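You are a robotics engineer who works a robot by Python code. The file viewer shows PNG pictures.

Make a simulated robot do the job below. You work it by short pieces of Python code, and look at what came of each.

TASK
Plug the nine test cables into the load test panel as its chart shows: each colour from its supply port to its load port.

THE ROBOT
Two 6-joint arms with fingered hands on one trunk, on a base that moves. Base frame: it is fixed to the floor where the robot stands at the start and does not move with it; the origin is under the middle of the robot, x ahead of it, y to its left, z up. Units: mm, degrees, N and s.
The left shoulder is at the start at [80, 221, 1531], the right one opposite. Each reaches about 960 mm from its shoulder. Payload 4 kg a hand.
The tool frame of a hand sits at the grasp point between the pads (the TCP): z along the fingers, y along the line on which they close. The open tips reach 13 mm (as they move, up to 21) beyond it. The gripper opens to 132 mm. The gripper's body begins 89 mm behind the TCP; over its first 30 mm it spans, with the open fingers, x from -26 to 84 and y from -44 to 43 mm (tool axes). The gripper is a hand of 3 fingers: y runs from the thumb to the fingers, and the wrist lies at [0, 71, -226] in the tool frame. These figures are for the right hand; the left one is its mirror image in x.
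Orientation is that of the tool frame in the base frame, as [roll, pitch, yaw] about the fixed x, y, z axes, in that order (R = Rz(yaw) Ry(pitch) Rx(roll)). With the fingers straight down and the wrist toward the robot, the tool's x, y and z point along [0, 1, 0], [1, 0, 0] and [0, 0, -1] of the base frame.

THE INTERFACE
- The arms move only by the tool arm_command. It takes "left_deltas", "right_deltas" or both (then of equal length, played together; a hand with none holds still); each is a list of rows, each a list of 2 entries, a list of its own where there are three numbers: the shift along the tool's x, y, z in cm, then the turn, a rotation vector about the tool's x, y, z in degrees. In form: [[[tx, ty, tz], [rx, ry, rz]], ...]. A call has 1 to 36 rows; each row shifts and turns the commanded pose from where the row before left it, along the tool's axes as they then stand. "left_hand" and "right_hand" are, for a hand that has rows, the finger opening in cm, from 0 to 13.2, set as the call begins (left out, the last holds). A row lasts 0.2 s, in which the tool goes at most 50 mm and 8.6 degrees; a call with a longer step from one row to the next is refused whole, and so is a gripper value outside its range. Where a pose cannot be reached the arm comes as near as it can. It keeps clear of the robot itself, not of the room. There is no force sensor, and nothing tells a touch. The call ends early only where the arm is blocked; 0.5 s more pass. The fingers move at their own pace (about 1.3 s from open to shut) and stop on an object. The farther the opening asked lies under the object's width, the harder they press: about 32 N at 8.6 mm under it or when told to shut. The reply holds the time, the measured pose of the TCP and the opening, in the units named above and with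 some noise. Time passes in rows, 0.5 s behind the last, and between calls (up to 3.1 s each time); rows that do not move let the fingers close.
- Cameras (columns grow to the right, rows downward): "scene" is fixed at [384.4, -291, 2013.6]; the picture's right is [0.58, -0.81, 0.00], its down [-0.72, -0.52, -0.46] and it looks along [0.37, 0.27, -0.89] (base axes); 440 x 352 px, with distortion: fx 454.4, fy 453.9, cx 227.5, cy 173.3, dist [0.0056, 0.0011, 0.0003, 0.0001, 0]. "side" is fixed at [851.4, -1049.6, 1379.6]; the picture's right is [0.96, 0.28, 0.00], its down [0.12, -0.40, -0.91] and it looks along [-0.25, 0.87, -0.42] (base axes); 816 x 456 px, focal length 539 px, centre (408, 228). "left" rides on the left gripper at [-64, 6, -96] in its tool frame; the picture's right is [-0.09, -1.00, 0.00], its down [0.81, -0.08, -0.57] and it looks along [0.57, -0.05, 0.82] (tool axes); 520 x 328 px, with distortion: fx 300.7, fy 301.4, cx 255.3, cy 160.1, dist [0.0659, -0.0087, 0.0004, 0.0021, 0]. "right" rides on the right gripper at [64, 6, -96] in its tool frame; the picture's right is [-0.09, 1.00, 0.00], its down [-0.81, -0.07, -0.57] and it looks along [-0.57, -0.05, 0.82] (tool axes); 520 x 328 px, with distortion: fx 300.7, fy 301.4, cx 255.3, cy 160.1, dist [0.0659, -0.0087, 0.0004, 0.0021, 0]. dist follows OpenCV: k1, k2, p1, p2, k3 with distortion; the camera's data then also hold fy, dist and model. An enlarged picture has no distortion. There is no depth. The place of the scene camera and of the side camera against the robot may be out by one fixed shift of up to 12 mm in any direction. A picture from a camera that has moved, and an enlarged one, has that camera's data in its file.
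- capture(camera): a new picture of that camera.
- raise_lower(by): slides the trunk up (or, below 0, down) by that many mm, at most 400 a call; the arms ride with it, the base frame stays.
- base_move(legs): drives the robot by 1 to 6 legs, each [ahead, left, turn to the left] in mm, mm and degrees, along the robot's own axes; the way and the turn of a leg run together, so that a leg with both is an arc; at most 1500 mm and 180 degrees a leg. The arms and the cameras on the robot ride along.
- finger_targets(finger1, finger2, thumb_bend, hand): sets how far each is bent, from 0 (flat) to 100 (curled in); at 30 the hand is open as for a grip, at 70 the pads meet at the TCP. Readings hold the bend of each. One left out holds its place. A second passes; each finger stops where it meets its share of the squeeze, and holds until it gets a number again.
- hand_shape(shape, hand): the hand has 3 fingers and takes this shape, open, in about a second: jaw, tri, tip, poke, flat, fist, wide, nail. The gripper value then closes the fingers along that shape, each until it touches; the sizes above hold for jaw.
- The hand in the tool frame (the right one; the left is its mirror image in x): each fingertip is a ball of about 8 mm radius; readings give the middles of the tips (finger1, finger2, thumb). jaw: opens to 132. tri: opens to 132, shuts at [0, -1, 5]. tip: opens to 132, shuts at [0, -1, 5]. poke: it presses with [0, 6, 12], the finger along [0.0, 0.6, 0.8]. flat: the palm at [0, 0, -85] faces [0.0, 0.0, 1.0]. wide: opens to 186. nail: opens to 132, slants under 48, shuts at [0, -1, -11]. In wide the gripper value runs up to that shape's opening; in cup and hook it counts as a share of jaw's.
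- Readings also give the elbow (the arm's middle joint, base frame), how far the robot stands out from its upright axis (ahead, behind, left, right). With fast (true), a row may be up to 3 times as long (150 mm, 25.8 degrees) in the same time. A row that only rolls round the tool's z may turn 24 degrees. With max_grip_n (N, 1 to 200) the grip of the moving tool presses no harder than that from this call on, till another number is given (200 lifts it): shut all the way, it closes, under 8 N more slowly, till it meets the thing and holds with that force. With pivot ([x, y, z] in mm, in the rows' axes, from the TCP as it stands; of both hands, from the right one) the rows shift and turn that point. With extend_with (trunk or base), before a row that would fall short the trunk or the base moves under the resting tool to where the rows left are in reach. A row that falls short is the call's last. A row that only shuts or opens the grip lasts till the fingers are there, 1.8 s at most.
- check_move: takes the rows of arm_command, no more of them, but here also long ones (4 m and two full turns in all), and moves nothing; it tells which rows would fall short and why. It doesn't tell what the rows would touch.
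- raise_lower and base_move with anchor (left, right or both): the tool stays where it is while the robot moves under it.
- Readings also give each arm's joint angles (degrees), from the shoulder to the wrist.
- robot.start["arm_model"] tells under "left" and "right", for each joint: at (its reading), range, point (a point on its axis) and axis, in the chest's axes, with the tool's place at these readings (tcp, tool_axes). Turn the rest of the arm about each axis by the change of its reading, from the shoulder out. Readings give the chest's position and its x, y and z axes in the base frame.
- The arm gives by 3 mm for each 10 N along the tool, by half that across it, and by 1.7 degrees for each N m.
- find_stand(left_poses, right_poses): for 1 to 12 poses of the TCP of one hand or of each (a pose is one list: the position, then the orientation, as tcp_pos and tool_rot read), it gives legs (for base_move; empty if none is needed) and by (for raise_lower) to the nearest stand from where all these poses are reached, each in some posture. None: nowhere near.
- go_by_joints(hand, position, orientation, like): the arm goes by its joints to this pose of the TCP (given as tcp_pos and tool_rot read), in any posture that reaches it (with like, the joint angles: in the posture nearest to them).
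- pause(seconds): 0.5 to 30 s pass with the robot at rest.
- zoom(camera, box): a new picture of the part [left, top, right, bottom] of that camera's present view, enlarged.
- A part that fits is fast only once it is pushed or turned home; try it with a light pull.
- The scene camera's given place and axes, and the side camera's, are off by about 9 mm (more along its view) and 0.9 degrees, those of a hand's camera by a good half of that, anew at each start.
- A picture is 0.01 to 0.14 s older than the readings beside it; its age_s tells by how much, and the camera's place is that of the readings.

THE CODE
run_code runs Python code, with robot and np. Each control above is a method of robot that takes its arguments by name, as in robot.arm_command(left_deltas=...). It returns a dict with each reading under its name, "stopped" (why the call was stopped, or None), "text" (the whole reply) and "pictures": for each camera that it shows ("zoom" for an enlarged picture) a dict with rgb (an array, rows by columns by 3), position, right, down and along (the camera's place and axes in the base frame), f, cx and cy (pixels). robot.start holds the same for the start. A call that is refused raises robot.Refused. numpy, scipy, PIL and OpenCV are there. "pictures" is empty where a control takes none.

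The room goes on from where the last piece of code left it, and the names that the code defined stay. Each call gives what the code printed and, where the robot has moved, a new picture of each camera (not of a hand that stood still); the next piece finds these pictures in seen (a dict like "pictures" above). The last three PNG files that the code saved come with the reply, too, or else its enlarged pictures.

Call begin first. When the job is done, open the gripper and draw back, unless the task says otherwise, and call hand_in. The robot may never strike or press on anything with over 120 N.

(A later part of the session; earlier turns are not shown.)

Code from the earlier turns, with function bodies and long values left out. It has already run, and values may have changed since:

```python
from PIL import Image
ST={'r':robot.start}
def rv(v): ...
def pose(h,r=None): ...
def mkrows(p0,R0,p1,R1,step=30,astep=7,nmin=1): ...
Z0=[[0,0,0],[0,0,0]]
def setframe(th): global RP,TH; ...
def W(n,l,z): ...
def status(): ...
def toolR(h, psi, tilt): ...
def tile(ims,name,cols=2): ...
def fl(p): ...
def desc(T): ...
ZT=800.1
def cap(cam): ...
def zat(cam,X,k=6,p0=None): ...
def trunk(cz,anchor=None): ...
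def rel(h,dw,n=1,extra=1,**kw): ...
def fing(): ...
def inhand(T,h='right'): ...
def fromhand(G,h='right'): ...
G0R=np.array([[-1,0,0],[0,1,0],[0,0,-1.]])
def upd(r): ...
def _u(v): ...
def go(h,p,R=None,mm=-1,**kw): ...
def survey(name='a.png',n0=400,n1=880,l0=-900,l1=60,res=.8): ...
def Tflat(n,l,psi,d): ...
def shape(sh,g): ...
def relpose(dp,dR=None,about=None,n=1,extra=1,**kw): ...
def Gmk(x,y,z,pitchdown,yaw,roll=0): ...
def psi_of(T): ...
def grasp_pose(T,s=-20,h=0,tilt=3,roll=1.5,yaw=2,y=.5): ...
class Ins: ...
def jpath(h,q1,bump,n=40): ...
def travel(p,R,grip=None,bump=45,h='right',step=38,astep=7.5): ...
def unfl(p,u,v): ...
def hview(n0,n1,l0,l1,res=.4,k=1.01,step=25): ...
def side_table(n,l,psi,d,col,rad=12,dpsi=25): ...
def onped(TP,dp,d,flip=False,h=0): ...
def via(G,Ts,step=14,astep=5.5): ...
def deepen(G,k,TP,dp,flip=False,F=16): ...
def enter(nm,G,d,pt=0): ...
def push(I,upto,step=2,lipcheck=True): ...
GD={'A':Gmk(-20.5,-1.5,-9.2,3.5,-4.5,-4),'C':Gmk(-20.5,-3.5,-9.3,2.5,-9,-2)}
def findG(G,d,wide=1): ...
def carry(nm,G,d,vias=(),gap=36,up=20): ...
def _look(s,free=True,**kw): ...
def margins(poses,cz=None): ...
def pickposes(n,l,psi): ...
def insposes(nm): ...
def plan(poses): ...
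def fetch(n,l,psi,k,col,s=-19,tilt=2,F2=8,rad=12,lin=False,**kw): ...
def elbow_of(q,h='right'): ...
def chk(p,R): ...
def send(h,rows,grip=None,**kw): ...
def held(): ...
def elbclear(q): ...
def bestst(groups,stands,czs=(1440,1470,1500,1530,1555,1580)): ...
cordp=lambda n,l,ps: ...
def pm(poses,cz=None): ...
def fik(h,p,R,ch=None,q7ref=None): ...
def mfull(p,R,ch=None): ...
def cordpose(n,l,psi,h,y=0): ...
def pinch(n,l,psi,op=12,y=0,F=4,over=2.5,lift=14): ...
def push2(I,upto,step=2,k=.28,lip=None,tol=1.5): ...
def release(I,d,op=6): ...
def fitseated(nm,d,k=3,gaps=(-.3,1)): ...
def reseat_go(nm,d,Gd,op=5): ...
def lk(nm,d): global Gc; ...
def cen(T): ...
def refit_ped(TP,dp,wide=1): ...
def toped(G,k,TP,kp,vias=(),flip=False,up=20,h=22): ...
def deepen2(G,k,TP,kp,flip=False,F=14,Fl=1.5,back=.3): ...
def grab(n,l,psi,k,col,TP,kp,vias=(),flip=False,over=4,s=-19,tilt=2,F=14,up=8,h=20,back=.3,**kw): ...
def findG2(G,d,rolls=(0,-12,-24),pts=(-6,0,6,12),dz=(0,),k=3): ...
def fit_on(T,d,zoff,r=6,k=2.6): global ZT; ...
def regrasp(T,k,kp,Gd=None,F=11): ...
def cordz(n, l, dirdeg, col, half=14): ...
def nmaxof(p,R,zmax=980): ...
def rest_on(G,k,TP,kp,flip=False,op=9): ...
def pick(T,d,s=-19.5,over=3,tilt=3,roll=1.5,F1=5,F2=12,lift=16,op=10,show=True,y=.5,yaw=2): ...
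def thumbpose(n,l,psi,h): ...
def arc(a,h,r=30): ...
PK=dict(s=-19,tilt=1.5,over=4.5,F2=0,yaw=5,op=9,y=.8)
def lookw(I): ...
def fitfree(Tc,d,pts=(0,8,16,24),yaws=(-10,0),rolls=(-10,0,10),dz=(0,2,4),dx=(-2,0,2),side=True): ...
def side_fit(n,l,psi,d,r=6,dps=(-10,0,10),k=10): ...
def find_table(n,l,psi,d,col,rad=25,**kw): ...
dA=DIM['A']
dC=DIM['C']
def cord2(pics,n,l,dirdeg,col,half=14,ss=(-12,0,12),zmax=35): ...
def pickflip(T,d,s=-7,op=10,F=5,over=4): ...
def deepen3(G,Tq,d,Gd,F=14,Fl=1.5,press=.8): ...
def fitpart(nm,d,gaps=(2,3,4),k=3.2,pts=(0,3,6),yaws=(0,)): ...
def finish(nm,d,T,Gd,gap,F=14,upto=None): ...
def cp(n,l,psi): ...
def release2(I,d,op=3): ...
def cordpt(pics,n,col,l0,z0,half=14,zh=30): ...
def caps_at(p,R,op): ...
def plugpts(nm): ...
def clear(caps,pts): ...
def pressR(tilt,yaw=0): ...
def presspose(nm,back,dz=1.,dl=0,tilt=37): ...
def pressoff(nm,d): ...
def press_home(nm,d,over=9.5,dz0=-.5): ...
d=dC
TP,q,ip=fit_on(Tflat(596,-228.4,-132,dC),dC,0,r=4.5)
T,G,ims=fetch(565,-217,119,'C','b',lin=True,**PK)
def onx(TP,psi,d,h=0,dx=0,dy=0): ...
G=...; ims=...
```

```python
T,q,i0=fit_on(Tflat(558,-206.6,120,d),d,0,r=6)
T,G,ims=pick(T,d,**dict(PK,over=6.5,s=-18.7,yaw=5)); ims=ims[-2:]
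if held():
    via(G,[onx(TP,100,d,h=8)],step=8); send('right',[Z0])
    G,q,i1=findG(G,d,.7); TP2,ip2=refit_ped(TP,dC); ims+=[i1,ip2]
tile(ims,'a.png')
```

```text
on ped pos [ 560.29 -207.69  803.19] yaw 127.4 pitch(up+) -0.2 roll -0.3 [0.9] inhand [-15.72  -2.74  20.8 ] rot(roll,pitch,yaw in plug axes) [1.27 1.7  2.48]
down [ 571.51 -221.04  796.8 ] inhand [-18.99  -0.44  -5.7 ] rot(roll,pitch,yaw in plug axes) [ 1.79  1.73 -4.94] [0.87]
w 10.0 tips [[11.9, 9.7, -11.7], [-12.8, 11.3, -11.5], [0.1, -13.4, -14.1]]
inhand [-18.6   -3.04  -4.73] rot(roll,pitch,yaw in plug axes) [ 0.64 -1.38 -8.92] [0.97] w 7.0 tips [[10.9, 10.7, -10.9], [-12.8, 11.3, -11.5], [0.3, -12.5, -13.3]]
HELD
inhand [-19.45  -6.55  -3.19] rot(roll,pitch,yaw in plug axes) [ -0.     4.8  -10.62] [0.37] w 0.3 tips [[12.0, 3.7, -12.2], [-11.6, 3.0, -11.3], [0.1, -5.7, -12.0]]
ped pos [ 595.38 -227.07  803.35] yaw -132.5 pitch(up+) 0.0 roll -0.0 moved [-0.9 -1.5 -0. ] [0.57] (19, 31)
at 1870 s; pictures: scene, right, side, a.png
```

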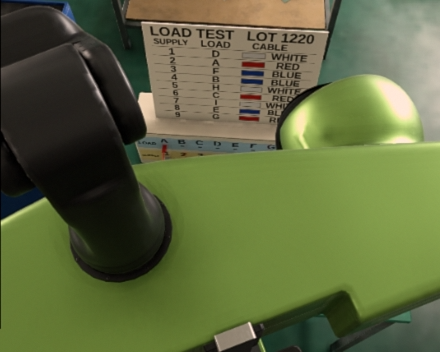

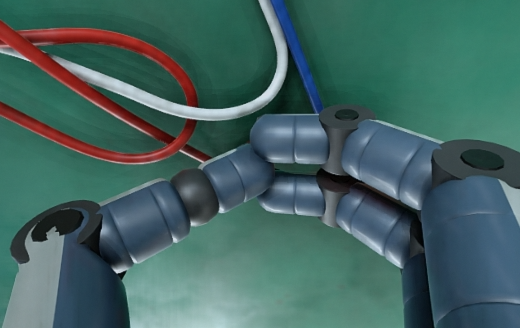

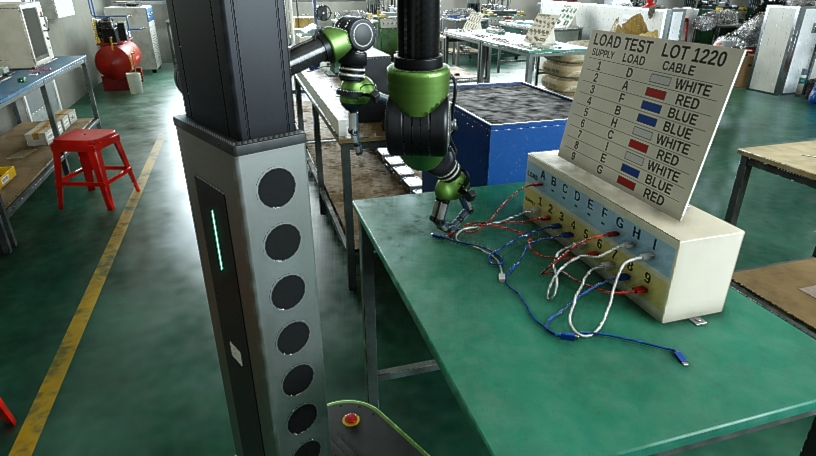

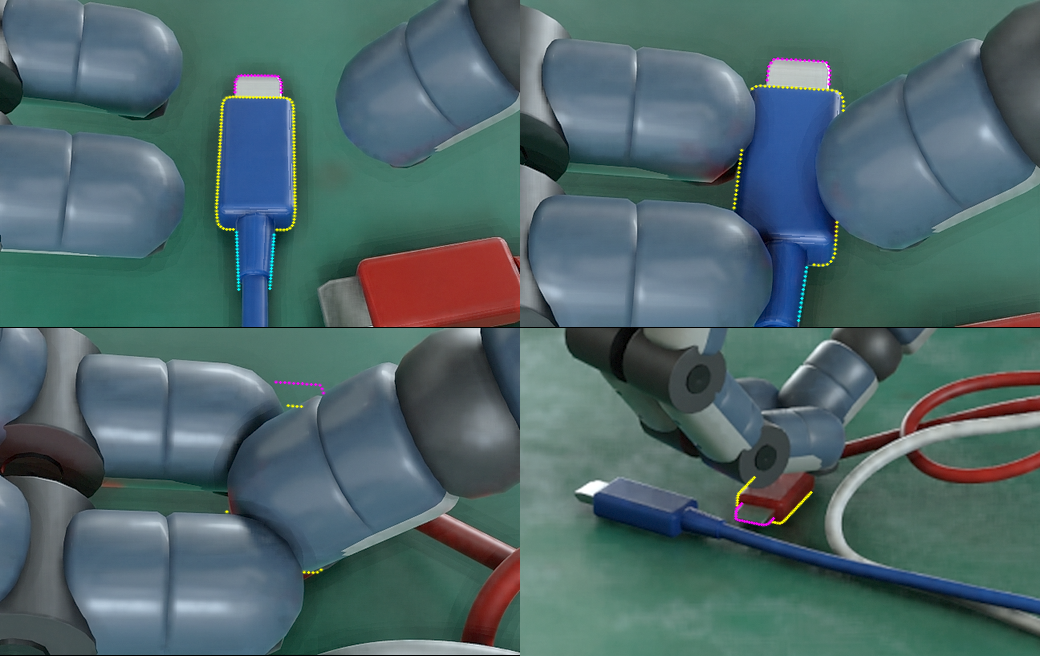

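```python
def pick2(T,d,s=-18.9,over=5.5,tilt=2,roll=1.5,yaw=5,y=.8,op=9,up=10,lift=12,F=5):
    T=(T[0],RP@rv([0,0,psi_of(T)]))
    go('right',*grasp_pose(T,s,16,tilt,roll,yaw,y),grip=d['W']+op,step=15,astep=7,max_grip_n=200); send('right',[Z0])
    T,q,i0=fit_on(T,d,0,r=3)
    if q<.6: raise RuntimeError('poor fit')
    T=(T[0],RP@rv([0,0,psi_of(T)]))
    go('right',*grasp_pose(T,s,4,tilt,roll,yaw,y),step=8); send('right',[Z0])
    T,q,i0=fit_on(T,d,0,r=3); T=(T[0],RP@rv([0,0,psi_of(T)]))
    p,R=grasp_pose(T,s,-over,tilt,roll,yaw,y); go('right',p,R,step=4); send('right',[Z0])
    T1,q,i1=fit_on(T,d,0,r=3); G=inhand(T1); print('down z',pose('right')[0][2])
    send('right',[Z0],grip=0,max_grip_n=F); send('right',[Z0]*2)
    p0,R0=pose('right'); ax=T[1][:,1]; dR=rv(-ax*up)
    rows=mkrows(p0,R0,p0+[0,0,over+1.],R0,step=8)+mkrows(p0+[0,0,over+1.],R0,p0+[0,0,over+lift],dR@R0,step=6,astep=5)+[Z0]
    send('right',rows); G,q,i2=findG(Gmk(G[0][0]-.3,-3,-4.6,1,-8,1),d,.7); print('HELD' if held() else 'NOT HELD')
    return T,G,[i1,i2]
def onx(TP,psi,d,h=0,dx=0,dy=0,up=0):
    c=TP[0]+TP[1]@[-12,0,0]; c[2]=ZT+dC['H']+d['H']/2+h; R=RP@rv([0,0,psi]); c=c+R@[dx,dy,0]; R2=R@rv([0,-up,0]); return c+R@[-12,0,0]+R2@[24,0,0],R2
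send('right',[Z0]*2,grip=d['W']+12,max_grip_n=200); go('right',W(572,-218,838),toolR('right',122,2),step=10); send('right',[Z0])
T,q,i0=fit_on(Tflat(563,-205,122,d),d,0,r=9); TP,q,ip=fit_on(TP,d,0,r=3)
tile([i0,ip,zat('side',W(590,-250,808),9)['rgb'][64:392,148:668]],'a.png')
```

```text
on ped pos [ 561.74 -207.53  803.36] yaw 128.0 pitch(up+) 0.2 roll -0.1 [0.99] inhand [-13.71   4.32  35.33] rot(roll,pitch,yaw in plug axes) [0.21 1.78 6.05]
on ped pos [ 594.87 -227.11  803.48] yaw -131.5 pitch(up+) -0.5 roll 0.0 [0.98] inhand [ 20.43 -13.41  34.07] rot(roll,pitch,yaw in plug axes) [  1.6    1.55 106.47]
at 1873 s; pictures: scene, right, side, a.png
```

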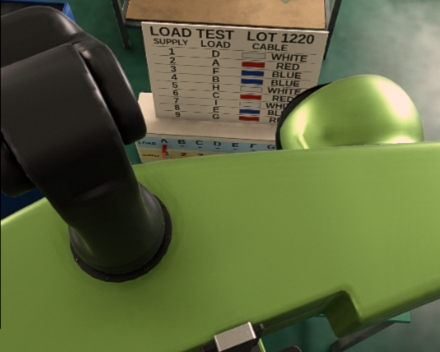

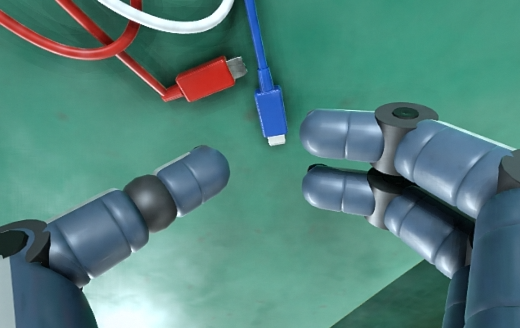

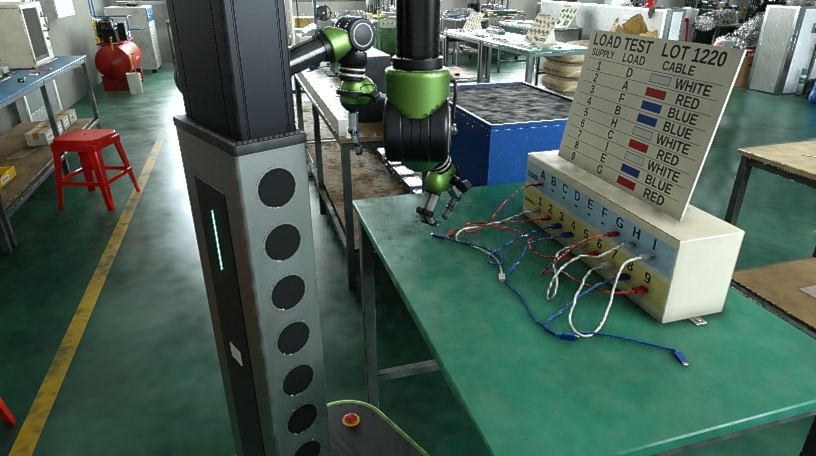

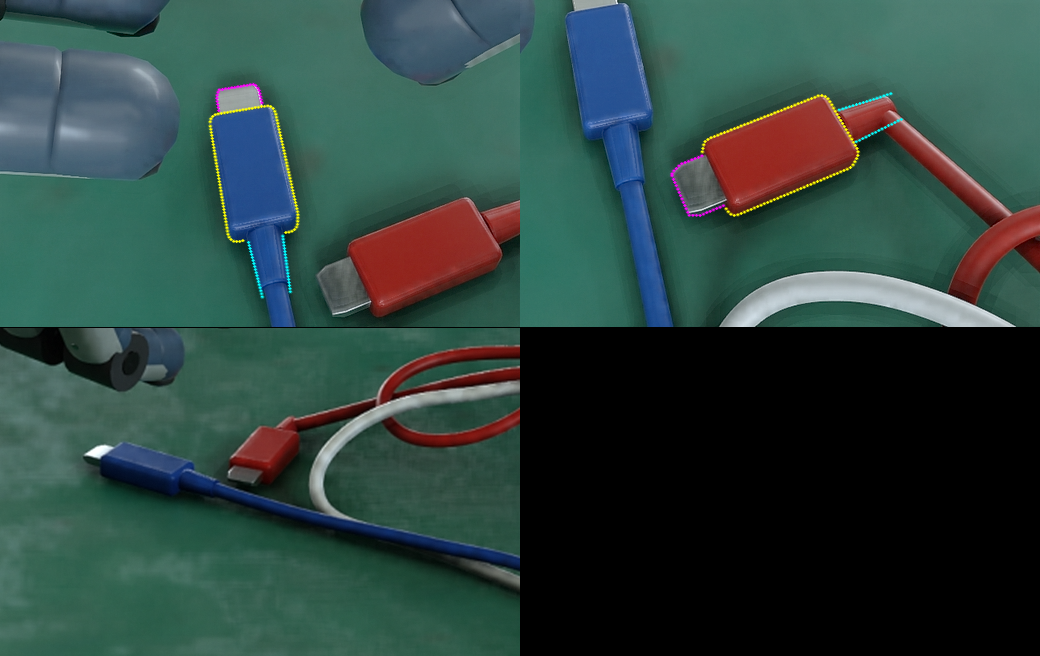

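```python
print(status())
survey('a.png')
```

```text
left [ 467.48  -67.6  1036.9 ] [147.6, -0.1, 141.1] w 131.8 q [-4.9, -29.2, 0.0, 136.8, -0.2, -115.2, -0.2]
right [ 573.21 -217.98  838.2 ] [-179.8, 2.0, -25.8] w 24.7 q [-46.1, -8.9, 0.0, 87.6, -30.4, -48.5, -126.9]
base [413.3, -191.6, 56.3] chest [415.0, -190.9, 1543.7] t 1873.2
None
at 1873 s; pictures: a.png
```

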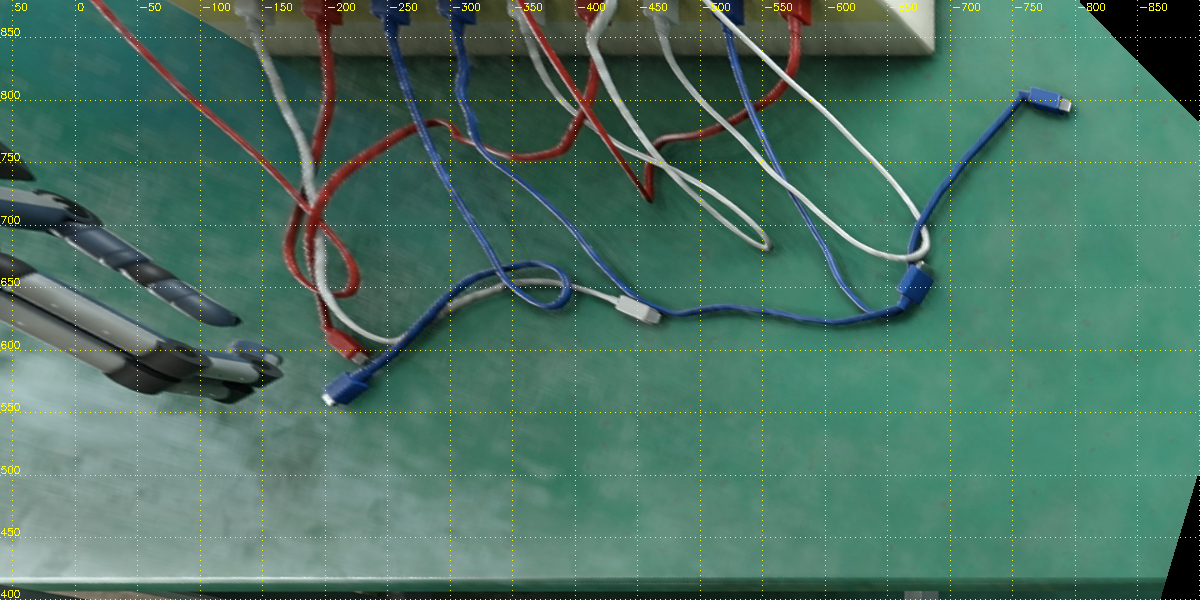

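```python
print(PK, GD, dC, dA, G0R)
print(desc(T),desc(TP))
```

```text
{'s': -19, 'tilt': 1.5, 'over': 4.5, 'F2': 0, 'yaw': 5, 'op': 9, 'y': 0.8} {'A': (array([-20.5,  -1.5,  -9.2]), array([[-0.99, -0.07, -0.09],
       [-0.07,  1.  ,  0.07],
       [ 0.08,  0.07, -0.99]])), 'C': (array([-20.5,  -3.5, -10.5]), array([[-0.99, -0.13, -0.1 ],
       [-0.14,  0.99,  0.08],
       [ 0.09,  0.09, -0.99]]))} {'L': 24, 'W': 12.5, 'H': 6.5, 'r': 1.5, 'T': 6.3, 'w': 8.3, 'h': 2.5, 'tl': 1.8, 'dy': 0.6, 'dz': 0.5, 'RL': 12, 'r1': 3.1, 'r2': 2.3} {'L': 24, 'W': 16, 'H': 8, 'r': 1.5, 'T': 8.8, 'w': 12, 'h': 4.5, 'tl': 1.7, 'dy': 0.75, 'dz': 0.9, 'RL': 12, 'r1': 3.1, 'r2': 2.3} [[-1.  0.  0.]
 [ 0.  1.  0.]
 [ 0.  0. -1.]]
pos [ 561.74 -207.53  803.36] yaw 128.0 pitch(up+) 0.2 roll -0.1 pos [ 594.87 -227.11  803.48] yaw -131.5 pitch(up+) -0.5 roll 0.0
at 1873 s; pictures: none, as the robot has not moved
```

```python
print([k for k in dir(Ins) if not k.startswith('__')])
X=W(585,-222,803)
tile([zat('right',X,1.6)['rgb'],zat('side',X,7)['rgb'][64:392,148:668]],'a.png')
```

```text
['look', 'mv', 'to']
at 1873 s; pictures: a.png
```

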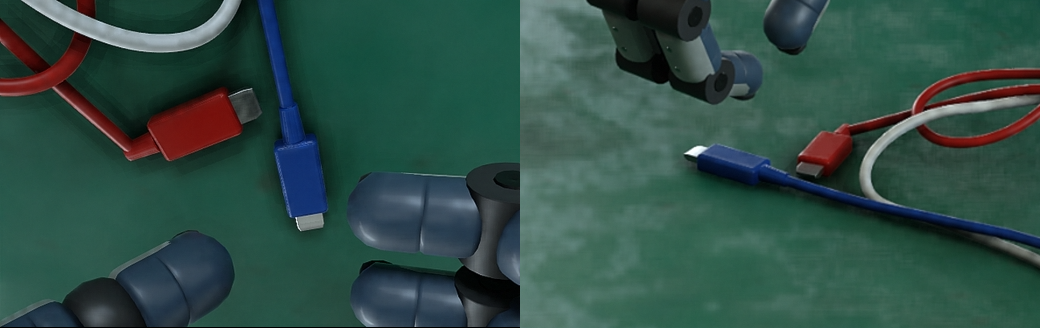

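```python
T,G,ims=pick2(T,dC,over=6.5,lift=10)
ims.append(zat('side',fromhand(G)[0],8)['rgb'][64:392,148:668])
print(desc(fromhand(G)))
tile(ims,'a.png')
```

```text
on ped pos [ 563.02 -207.87  803.24] yaw 127.9 pitch(up+) -0.1 roll -0.0 [0.95] inhand [-17.7   -2.69  10.51] rot(roll,pitch,yaw in plug axes) [ 1.07  2.35 -4.8 ]
on ped pos [ 562.03 -207.8   803.36] yaw 127.9 pitch(up+) 0.2 roll -0.0 [1.0] inhand [-19.53  -2.11   0.57] rot(roll,pitch,yaw in plug axes) [ 1.41  1.57 -5.39]
on ped pos [ 560.51 -206.64  803.37] yaw 127.9 pitch(up+) 0.2 roll -0.0 [1.0] inhand [-18.94  -1.17  -4.3 ] rot(roll,pitch,yaw in plug axes) [ 2.2   1.8  -4.91]
down z 798.4
inhand [-18.31  -1.96  -4.63] rot(roll,pitch,yaw in plug axes) [ 5.02  1.13 -7.96] [0.96] w 8.8 tips [[12.8, 11.3, -11.9], [-12.4, 12.5, -10.5], [-0.1, -12.5, -13.0]]
HELD
pos [ 561.28 -207.57  814.95] yaw 124.9 pitch(up+) 10.5 roll 4.4
at 1880 s; pictures: scene, right, side, a.png
```

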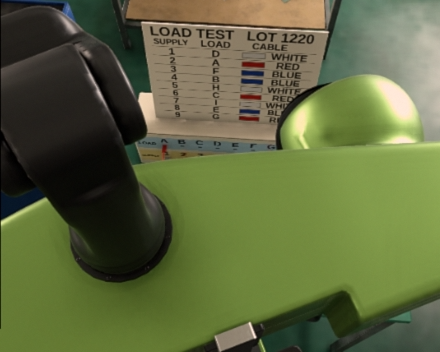

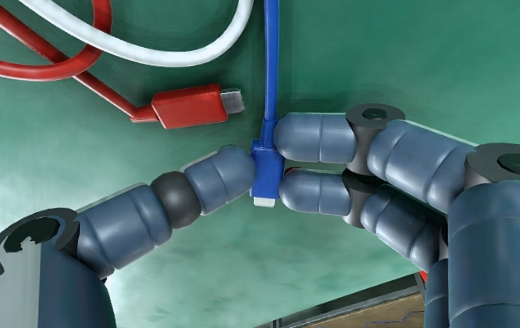

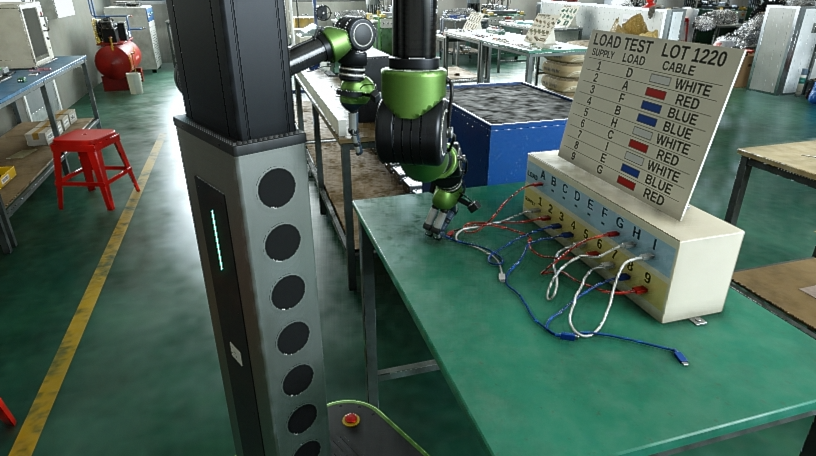

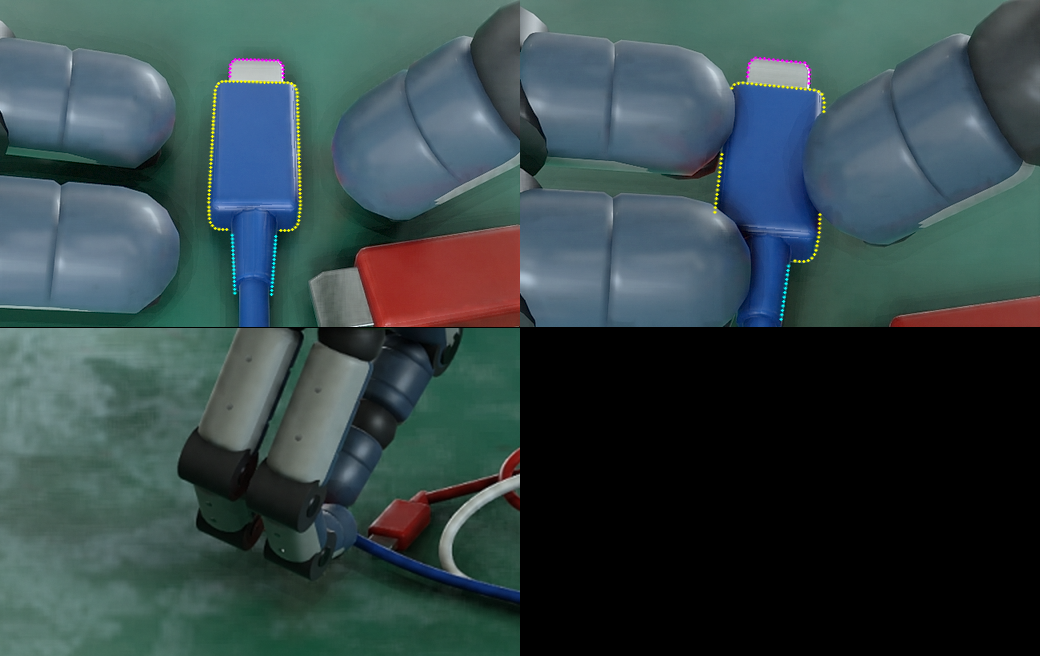

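```python
Tn=fromhand(G)
Tm=(Tn[0]+[0,0,2.5],Tn[1])
via(G,[Tm],step=4)
Tq=onx(TP,112,dC,h=3.5,dx=1.5,up=10); print(desc(Tq))
via(G,[Tq],step=6,astep=3); send('right',[Z0])
G2,q,i0=findG(G,dC,.8); print(desc(fromhand(G2)))
tile([i0,zat('side',Tq[0]+Tq[1]@[-12,0,0],8)['rgb'][64:392,148:668]],'a.png')
```

```text
pos [ 597.91 -205.95  817.52] yaw 112.0 pitch(up+) 10.0 roll 0.0
inhand [-19.39  -2.99  -3.5 ] rot(roll,pitch,yaw in plug axes) [ 8.67  7.06 -0.14] [0.47] w 0.1 tips [[12.2, 3.5, -11.8], [-12.1, 3.8, -11.1], [0.0, -5.3, -13.1]]
pos [ 597.65 -203.89  816.69] yaw 119.8 pitch(up+) 4.1 roll 1.9
at 1883 s; pictures: scene, right, side, a.png
```

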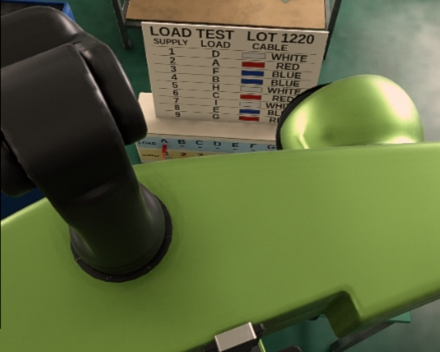

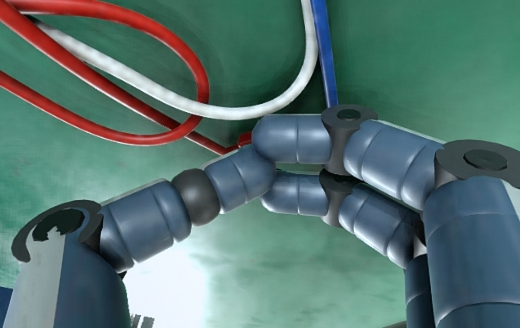

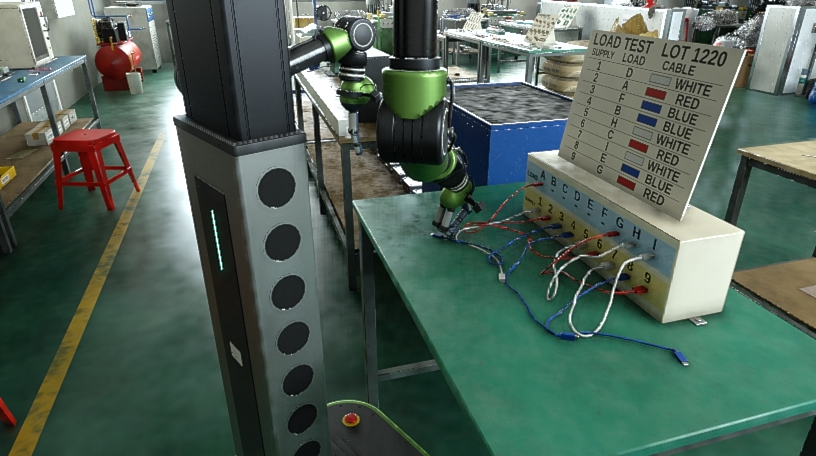

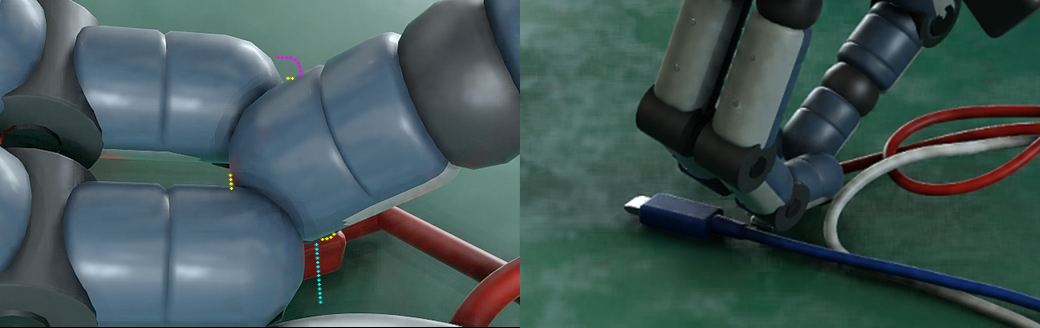

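```python
rel('right',[0,0,28],n=3); 
go('right',pose('right')[0]+W(-18,0,0),toolR('right',122,2),grip=24,step=10,max_grip_n=200); send('right',[Z0]*2)
tile([hview(520,680,-130,-400,.45)],'a.png',1)
T,q,i0=fit_on(T,dC,0,r=9)
TP,q,i1=fit_on(TP,dC,0,r=4.5)
tile([i0,i1],'b.png')
```

```text
Traceback (most recent call last):
  File "code336", line 3, in <module>
    tile([hview(520,680,-130,-400,.45)],'a.png',1)
          ~~~~~^^^^^^^^^^^^^^^^^^^^^^^
  File "code78", line 4, in hview
    p=zat('right',W((n0+n1)/2,(l0+l1)/2,ZT),k) if k>1.05 else cap('right'); im=topdown(p,n0,n1,l0,l1,res,ZT+3); return tgrid((255*(im/255.)**.8).astype(np.uint8),n0,n1,l0,l1,res,step)
                                                                               ~~~~~~~^^^^^^^^^^^^^^^^^^^^^^^^
  File "code35", line 3, in topdown
    im,a,b=warp(p,W((n0+n1)/2,(l0+l1)/2,z),-RP[:,1],-RP[:,0],l1-l0,n1-n0,res); return im
           ~~~~^^^^^^^^^^^^^^^^^^^^^^^^^^^^^^^^^^^^^^^^^^^^^^^^^^^^^^^^^^^^^^
  File "code11", line 26, in warp
    return cv2.remap(np.asarray(p['rgb']),uv[...,0],uv[...,1],cv2.INTER_LINEAR,borderValue=(255,0,255)),a,b
           ~~~~~~~~~^^^^^^^^^^^^^^^^^^^^^^^^^^^^^^^^^^^^^^^^^^^^^^^^^^^^^^^^^^^^^^^^^^^^^^^^^^^^^^^^^^^
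cv2.error: OpenCV(4.12.0) /io/opencv/modules/imgproc/src/imgwarp.cpp:1703: error: (-215:Assertion failed) !_map1.empty() in function 'remap'
at 1886 s; pictures: scene, right, side
```

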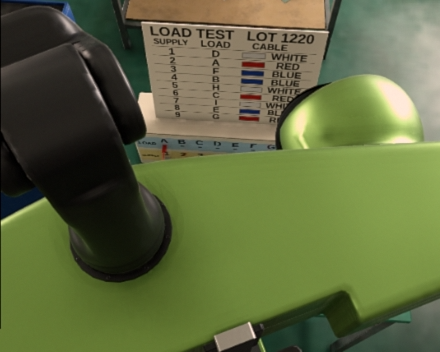

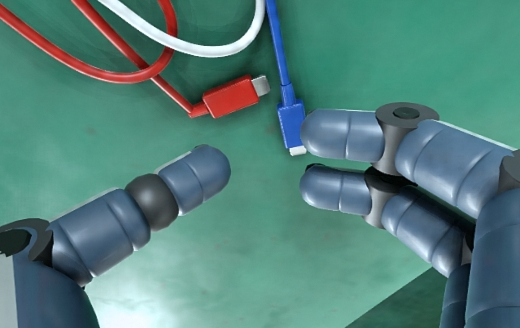

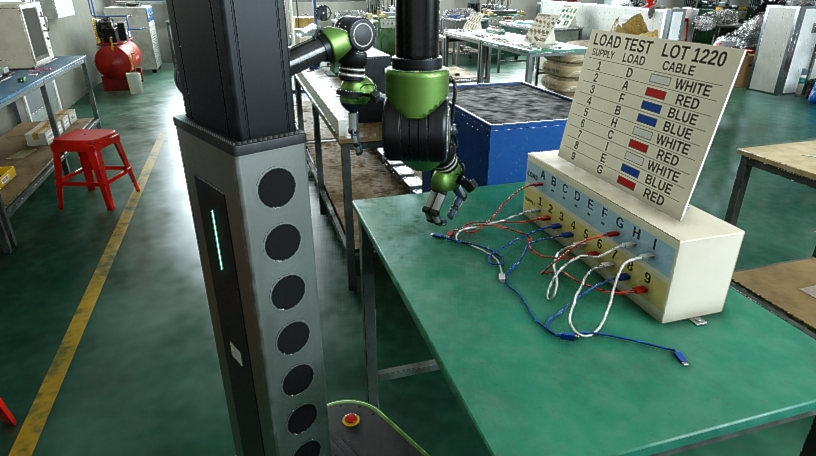

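```python
rel('right',[0,0,25],n=2)
ims=[]
for sh in ('tip','tri','jaw'):
    shape(sh,24); print(sh,fing())
    send('right',[Z0]*2,grip=12); print(sh,fing())
    ims.append(cap('right')['rgb']); ims.append(zat('side',pose('right')[0],6)['rgb'][64:392,148:668])
tile(ims,'a.png')
```

```text
tip w 24.7 tips [[12.3, 19.7, 4.7], [-11.2, 18.8, 5.0], [0.2, -20.1, 4.0]]
tip w 11.5 tips [[11.7, 12.5, 4.7], [-12.0, 12.0, 5.0], [0.4, -12.1, 3.0]]
tri w 24.8 tips [[11.9, 19.9, 5.7], [-11.9, 20.2, 4.2], [0.2, -20.7, 4.0]]
tri w 10.7 tips [[12.4, 12.8, 4.4], [-11.4, 13.5, 4.5], [-0.3, -15.3, 4.2]]
jaw w 23.1 tips [[12.5, 19.3, 5.3], [-11.9, 19.5, 5.2], [0.0, -19.3, 3.6]]
jaw w 11.4 tips [[11.9, 13.0, 5.0], [-12.4, 12.6, 4.5], [-0.1, -14.6, 4.5]]
at 1901 s; pictures: scene, right, side, a.png
```

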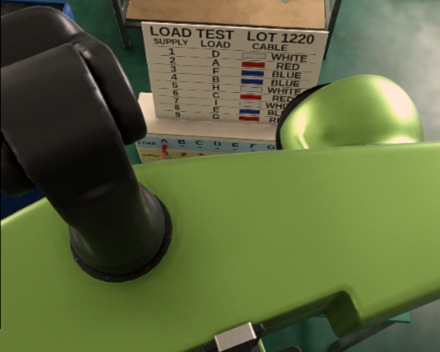

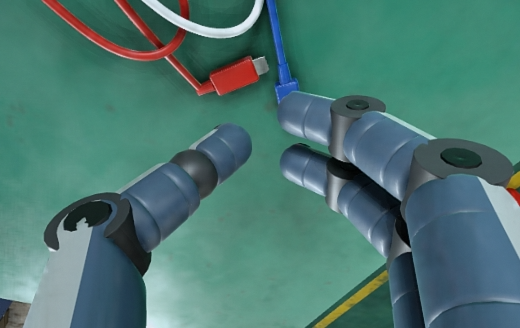

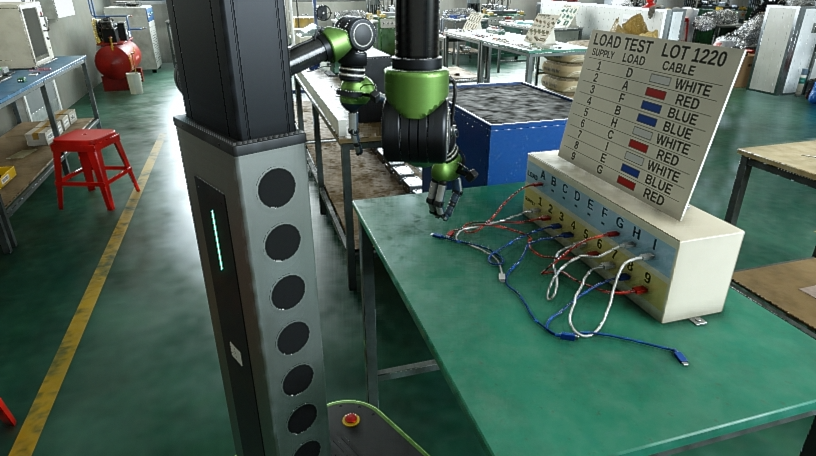

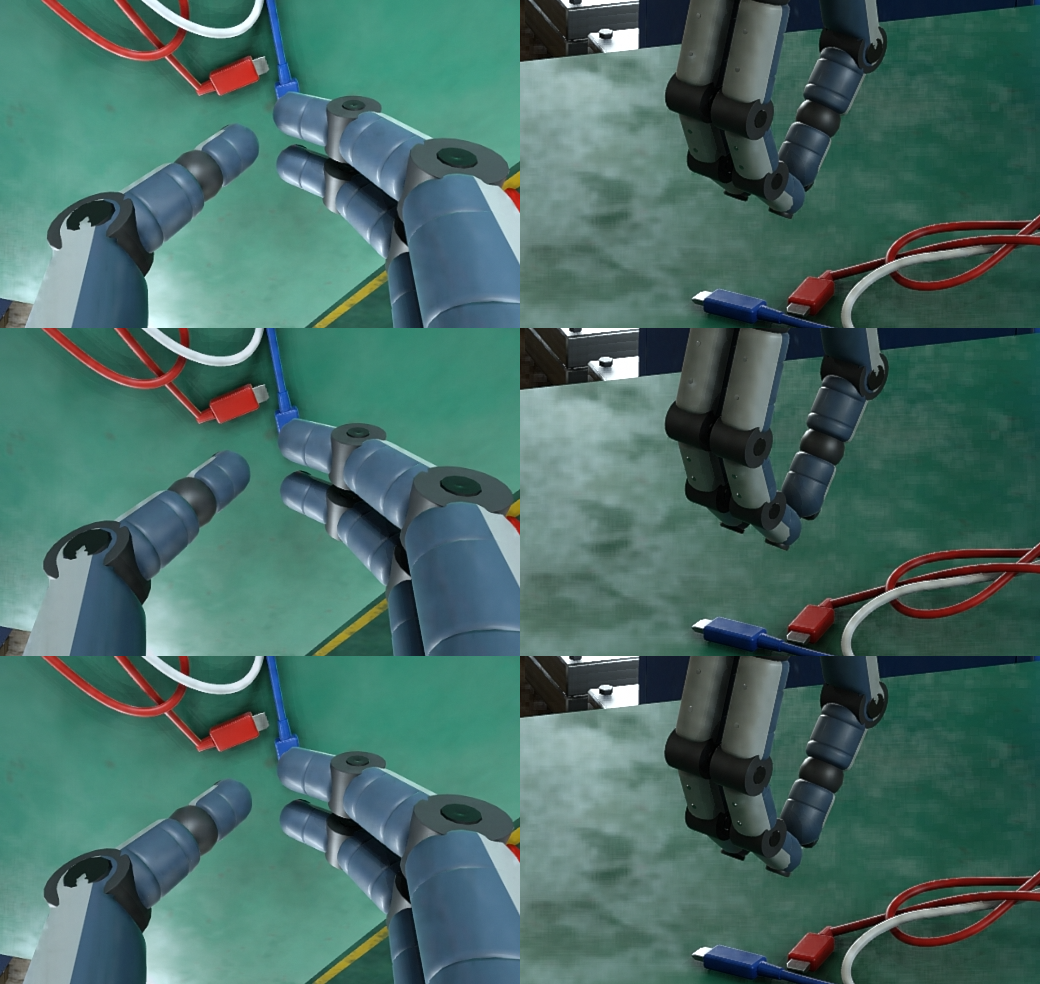

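```python
go('right',W(515,-250,830),toolR('right',122,1)@rv([0,0,0]),grip=14,step=15); send('right',[Z0])
for z in (818,816,815,814,813,812,811):
    go('right',W(515,-250,z),step=4); send('right',[Z0])
    p,R=pose('right'); tips=np.array(ST['r']['right_fingertips'])
    mz=np.array(ST['r']['right_tcp_pos'])[2]
    print(z,'meas',mz,'pose',p[2],'ball z',[(round(float(mz+(R@t)[2]),1)) for t in tips])
im=zat('side',W(515,-250,808),14)['rgb']
rel('right',[0,0,25],n=2)
tile([im],'a.png',1)
```

```text
818 meas 816.9 pose 816.9 ball z [811.9, 811.6, 813.1]
816 meas 816.2 pose 816.2 ball z [811.2, 810.9, 812.4]
815 meas 814.9 pose 814.9 ball z [809.9, 809.6, 811.1]
814 meas 814.7 pose 814.7 ball z [809.7, 809.4, 810.9]
813 meas 814.4 pose 814.4 ball z [809.4, 809.1, 810.5]
812 meas 814.3 pose 814.3 ball z [809.3, 808.9, 810.5]
811 meas 814.0 pose 814.0 ball z [809.0, 808.6, 810.1]
at 1911 s; pictures: scene, right, side, a.png
```

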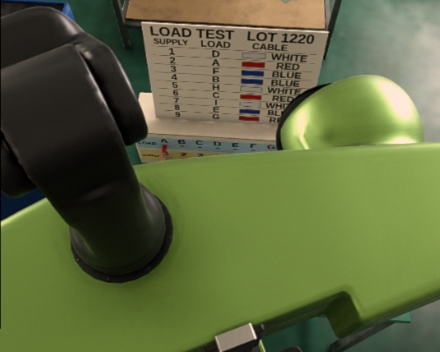

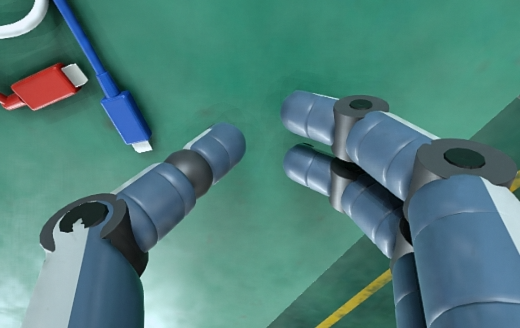

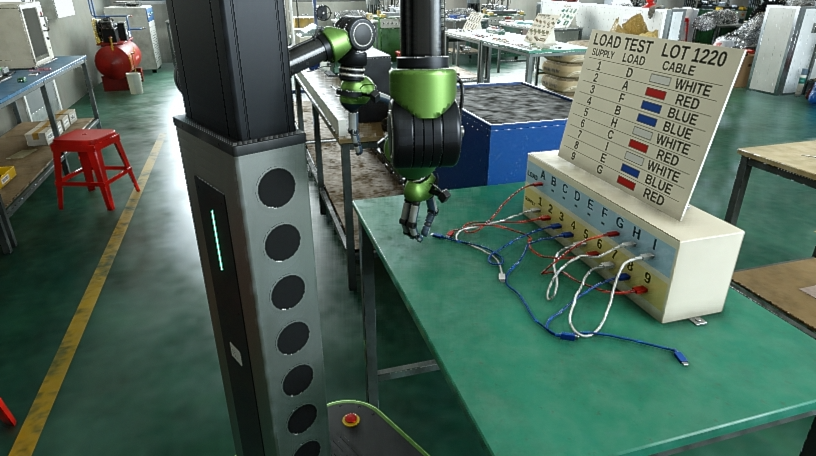

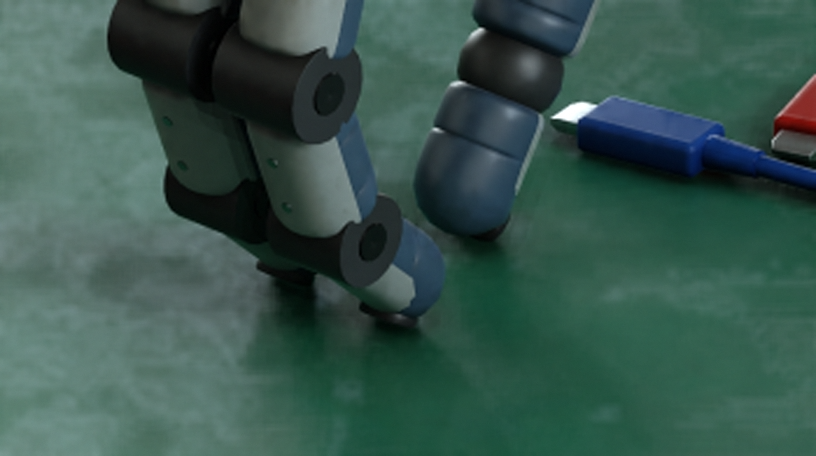

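```python
shape('nail',24)
go('right',W(578,-222,838),toolR('right',124,2),step=15); send('right',[Z0]*2)
T,q,i0=fit_on(T,dC,0,r=9)
TP,q,i1=fit_on(TP,dC,0,r=4.5)
tile([i0,i1,zat('side',W(620,-290,805),4.5)['rgb'][64:392,148:668],zat('side',W(650,-350,805),8)['rgb'][64:392,148:668]],'b.png')
survey('a.png',520,760,-480,-140,.33)
```

```text
on ped pos [ 562.52 -210.41  803.26] yaw 129.7 pitch(up+) -0.3 roll -0.0 [0.93] inhand [-16.39   7.32  34.68] rot(roll,pitch,yaw in plug axes) [0.05 1.8  5.84]
on ped pos [ 595.39 -228.24  803.36] yaw -131.2 pitch(up+) -0.0 roll 0.0 [0.98] inhand [ 16.73 -10.01  33.72] rot(roll,pitch,yaw in plug axes) [  1.39   1.09 104.84]
at 1916 s; pictures: scene, right, side, b.png, a.png
```

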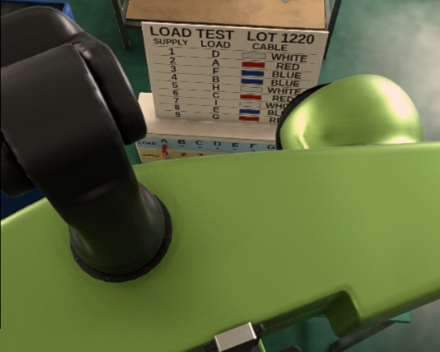

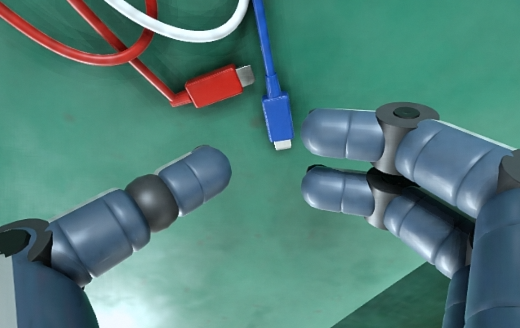

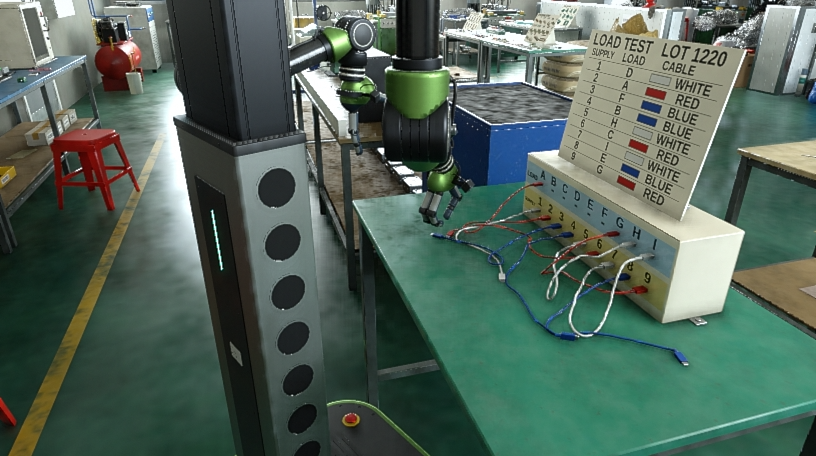

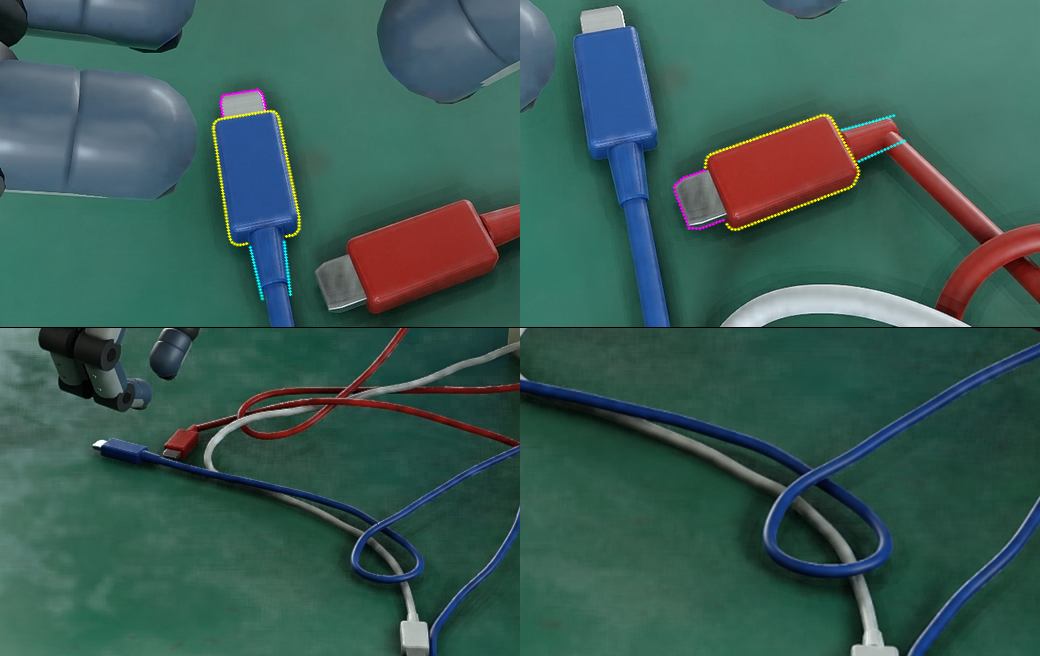

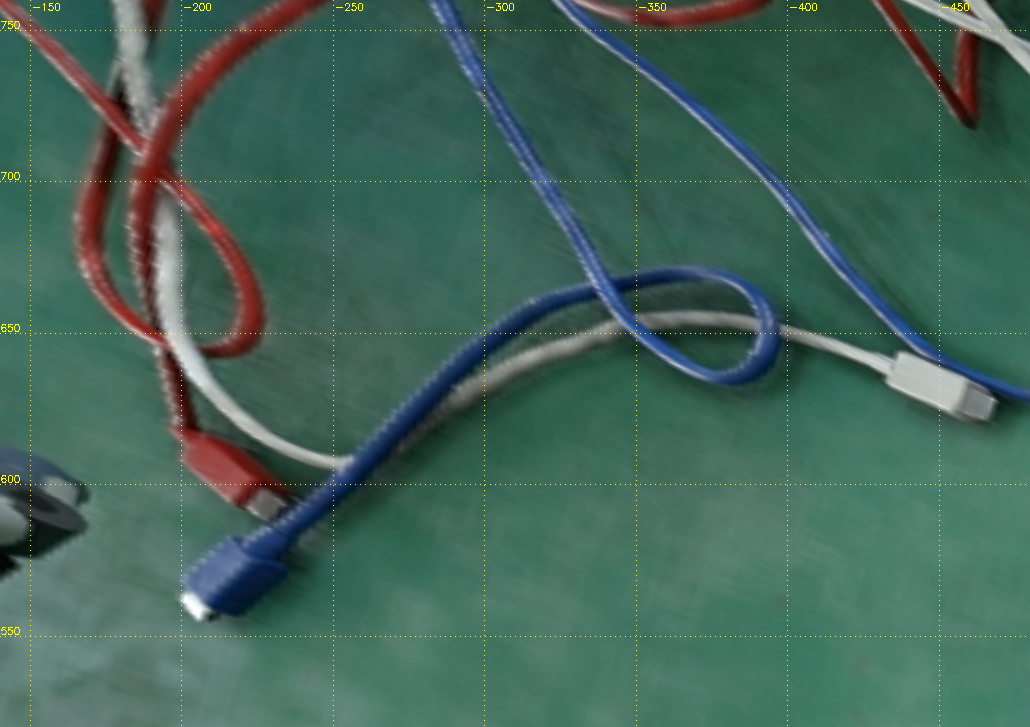

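```python
def grab(T,d,s=-18.9,over=6.5,tilt=2,roll=1.5,yaw=5,y=.8,op=9,F=5,wait=2):
    T=(T[0],RP@rv([0,0,psi_of(T)]))
    go('right',*grasp_pose(T,s,16,tilt,roll,yaw,y),grip=d['W']+op,step=15,astep=7,max_grip_n=200); send('right',[Z0])
    T,q,i0=fit_on(T,d,0,r=3)
    if q<.6: raise RuntimeError('poor fit')
    T=(T[0],RP@rv([0,0,psi_of(T)]))
    go('right',*grasp_pose(T,s,4,tilt,roll,yaw,y),step=8); send('right',[Z0])
    T,q,i0=fit_on(T,d,0,r=3); T=(T[0],RP@rv([0,0,psi_of(T)]))
    p,R=grasp_pose(T,s,-over,tilt,roll,yaw,y); go('right',p,R,step=4); send('right',[Z0])
    T1,q,i1=fit_on(T,d,0,r=3); G=inhand(T1); print('down z',pose('right')[0][2])
    send('right',[Z0],grip=0,max_grip_n=F); send('right',[Z0]*wait)
    G,q,i2=findG(Gmk(G[0][0],-2.2,-4.4,1.5,-7,2),d,.7)
    return T1,G,(p,R),[i1,i2]
T,G,cmdp,ims=grab(T,dC)
ims.append(zat('side',fromhand(G)[0]+T[1]@[-14,0,0],14)['rgb'][64:392,148:668])
tile(ims,'a.png')
```

```text
on ped pos [ 562.8  -210.39  803.23] yaw 129.6 pitch(up+) -0.4 roll -0.0 [0.83] inhand [-17.95  -1.55  12.28] rot(roll,pitch,yaw in plug axes) [ 1.37  2.82 -5.14]
on ped pos [ 562.99 -209.    803.16] yaw 129.8 pitch(up+) -0.5 roll -0.0 [0.85] inhand [-19.73  -2.99  -0.21] rot(roll,pitch,yaw in plug axes) [ 1.1   2.53 -5.  ]
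on ped pos [ 563.32 -210.09  803.15] yaw 129.8 pitch(up+) -0.4 roll -0.0 [0.77] inhand [-18.83  -1.97  -6.13] rot(roll,pitch,yaw in plug axes) [ 1.9   2.18 -4.92]
down z 796.4
inhand [-18.28  -2.47  -5.72] rot(roll,pitch,yaw in plug axes) [ 1.59  2.26 -7.11] [0.97] w 8.2 tips [[11.9, 10.5, -12.4], [-12.8, 11.0, -10.6], [-0.6, -11.4, -12.5]]
at 1921 s; pictures: scene, right, side, a.png
```

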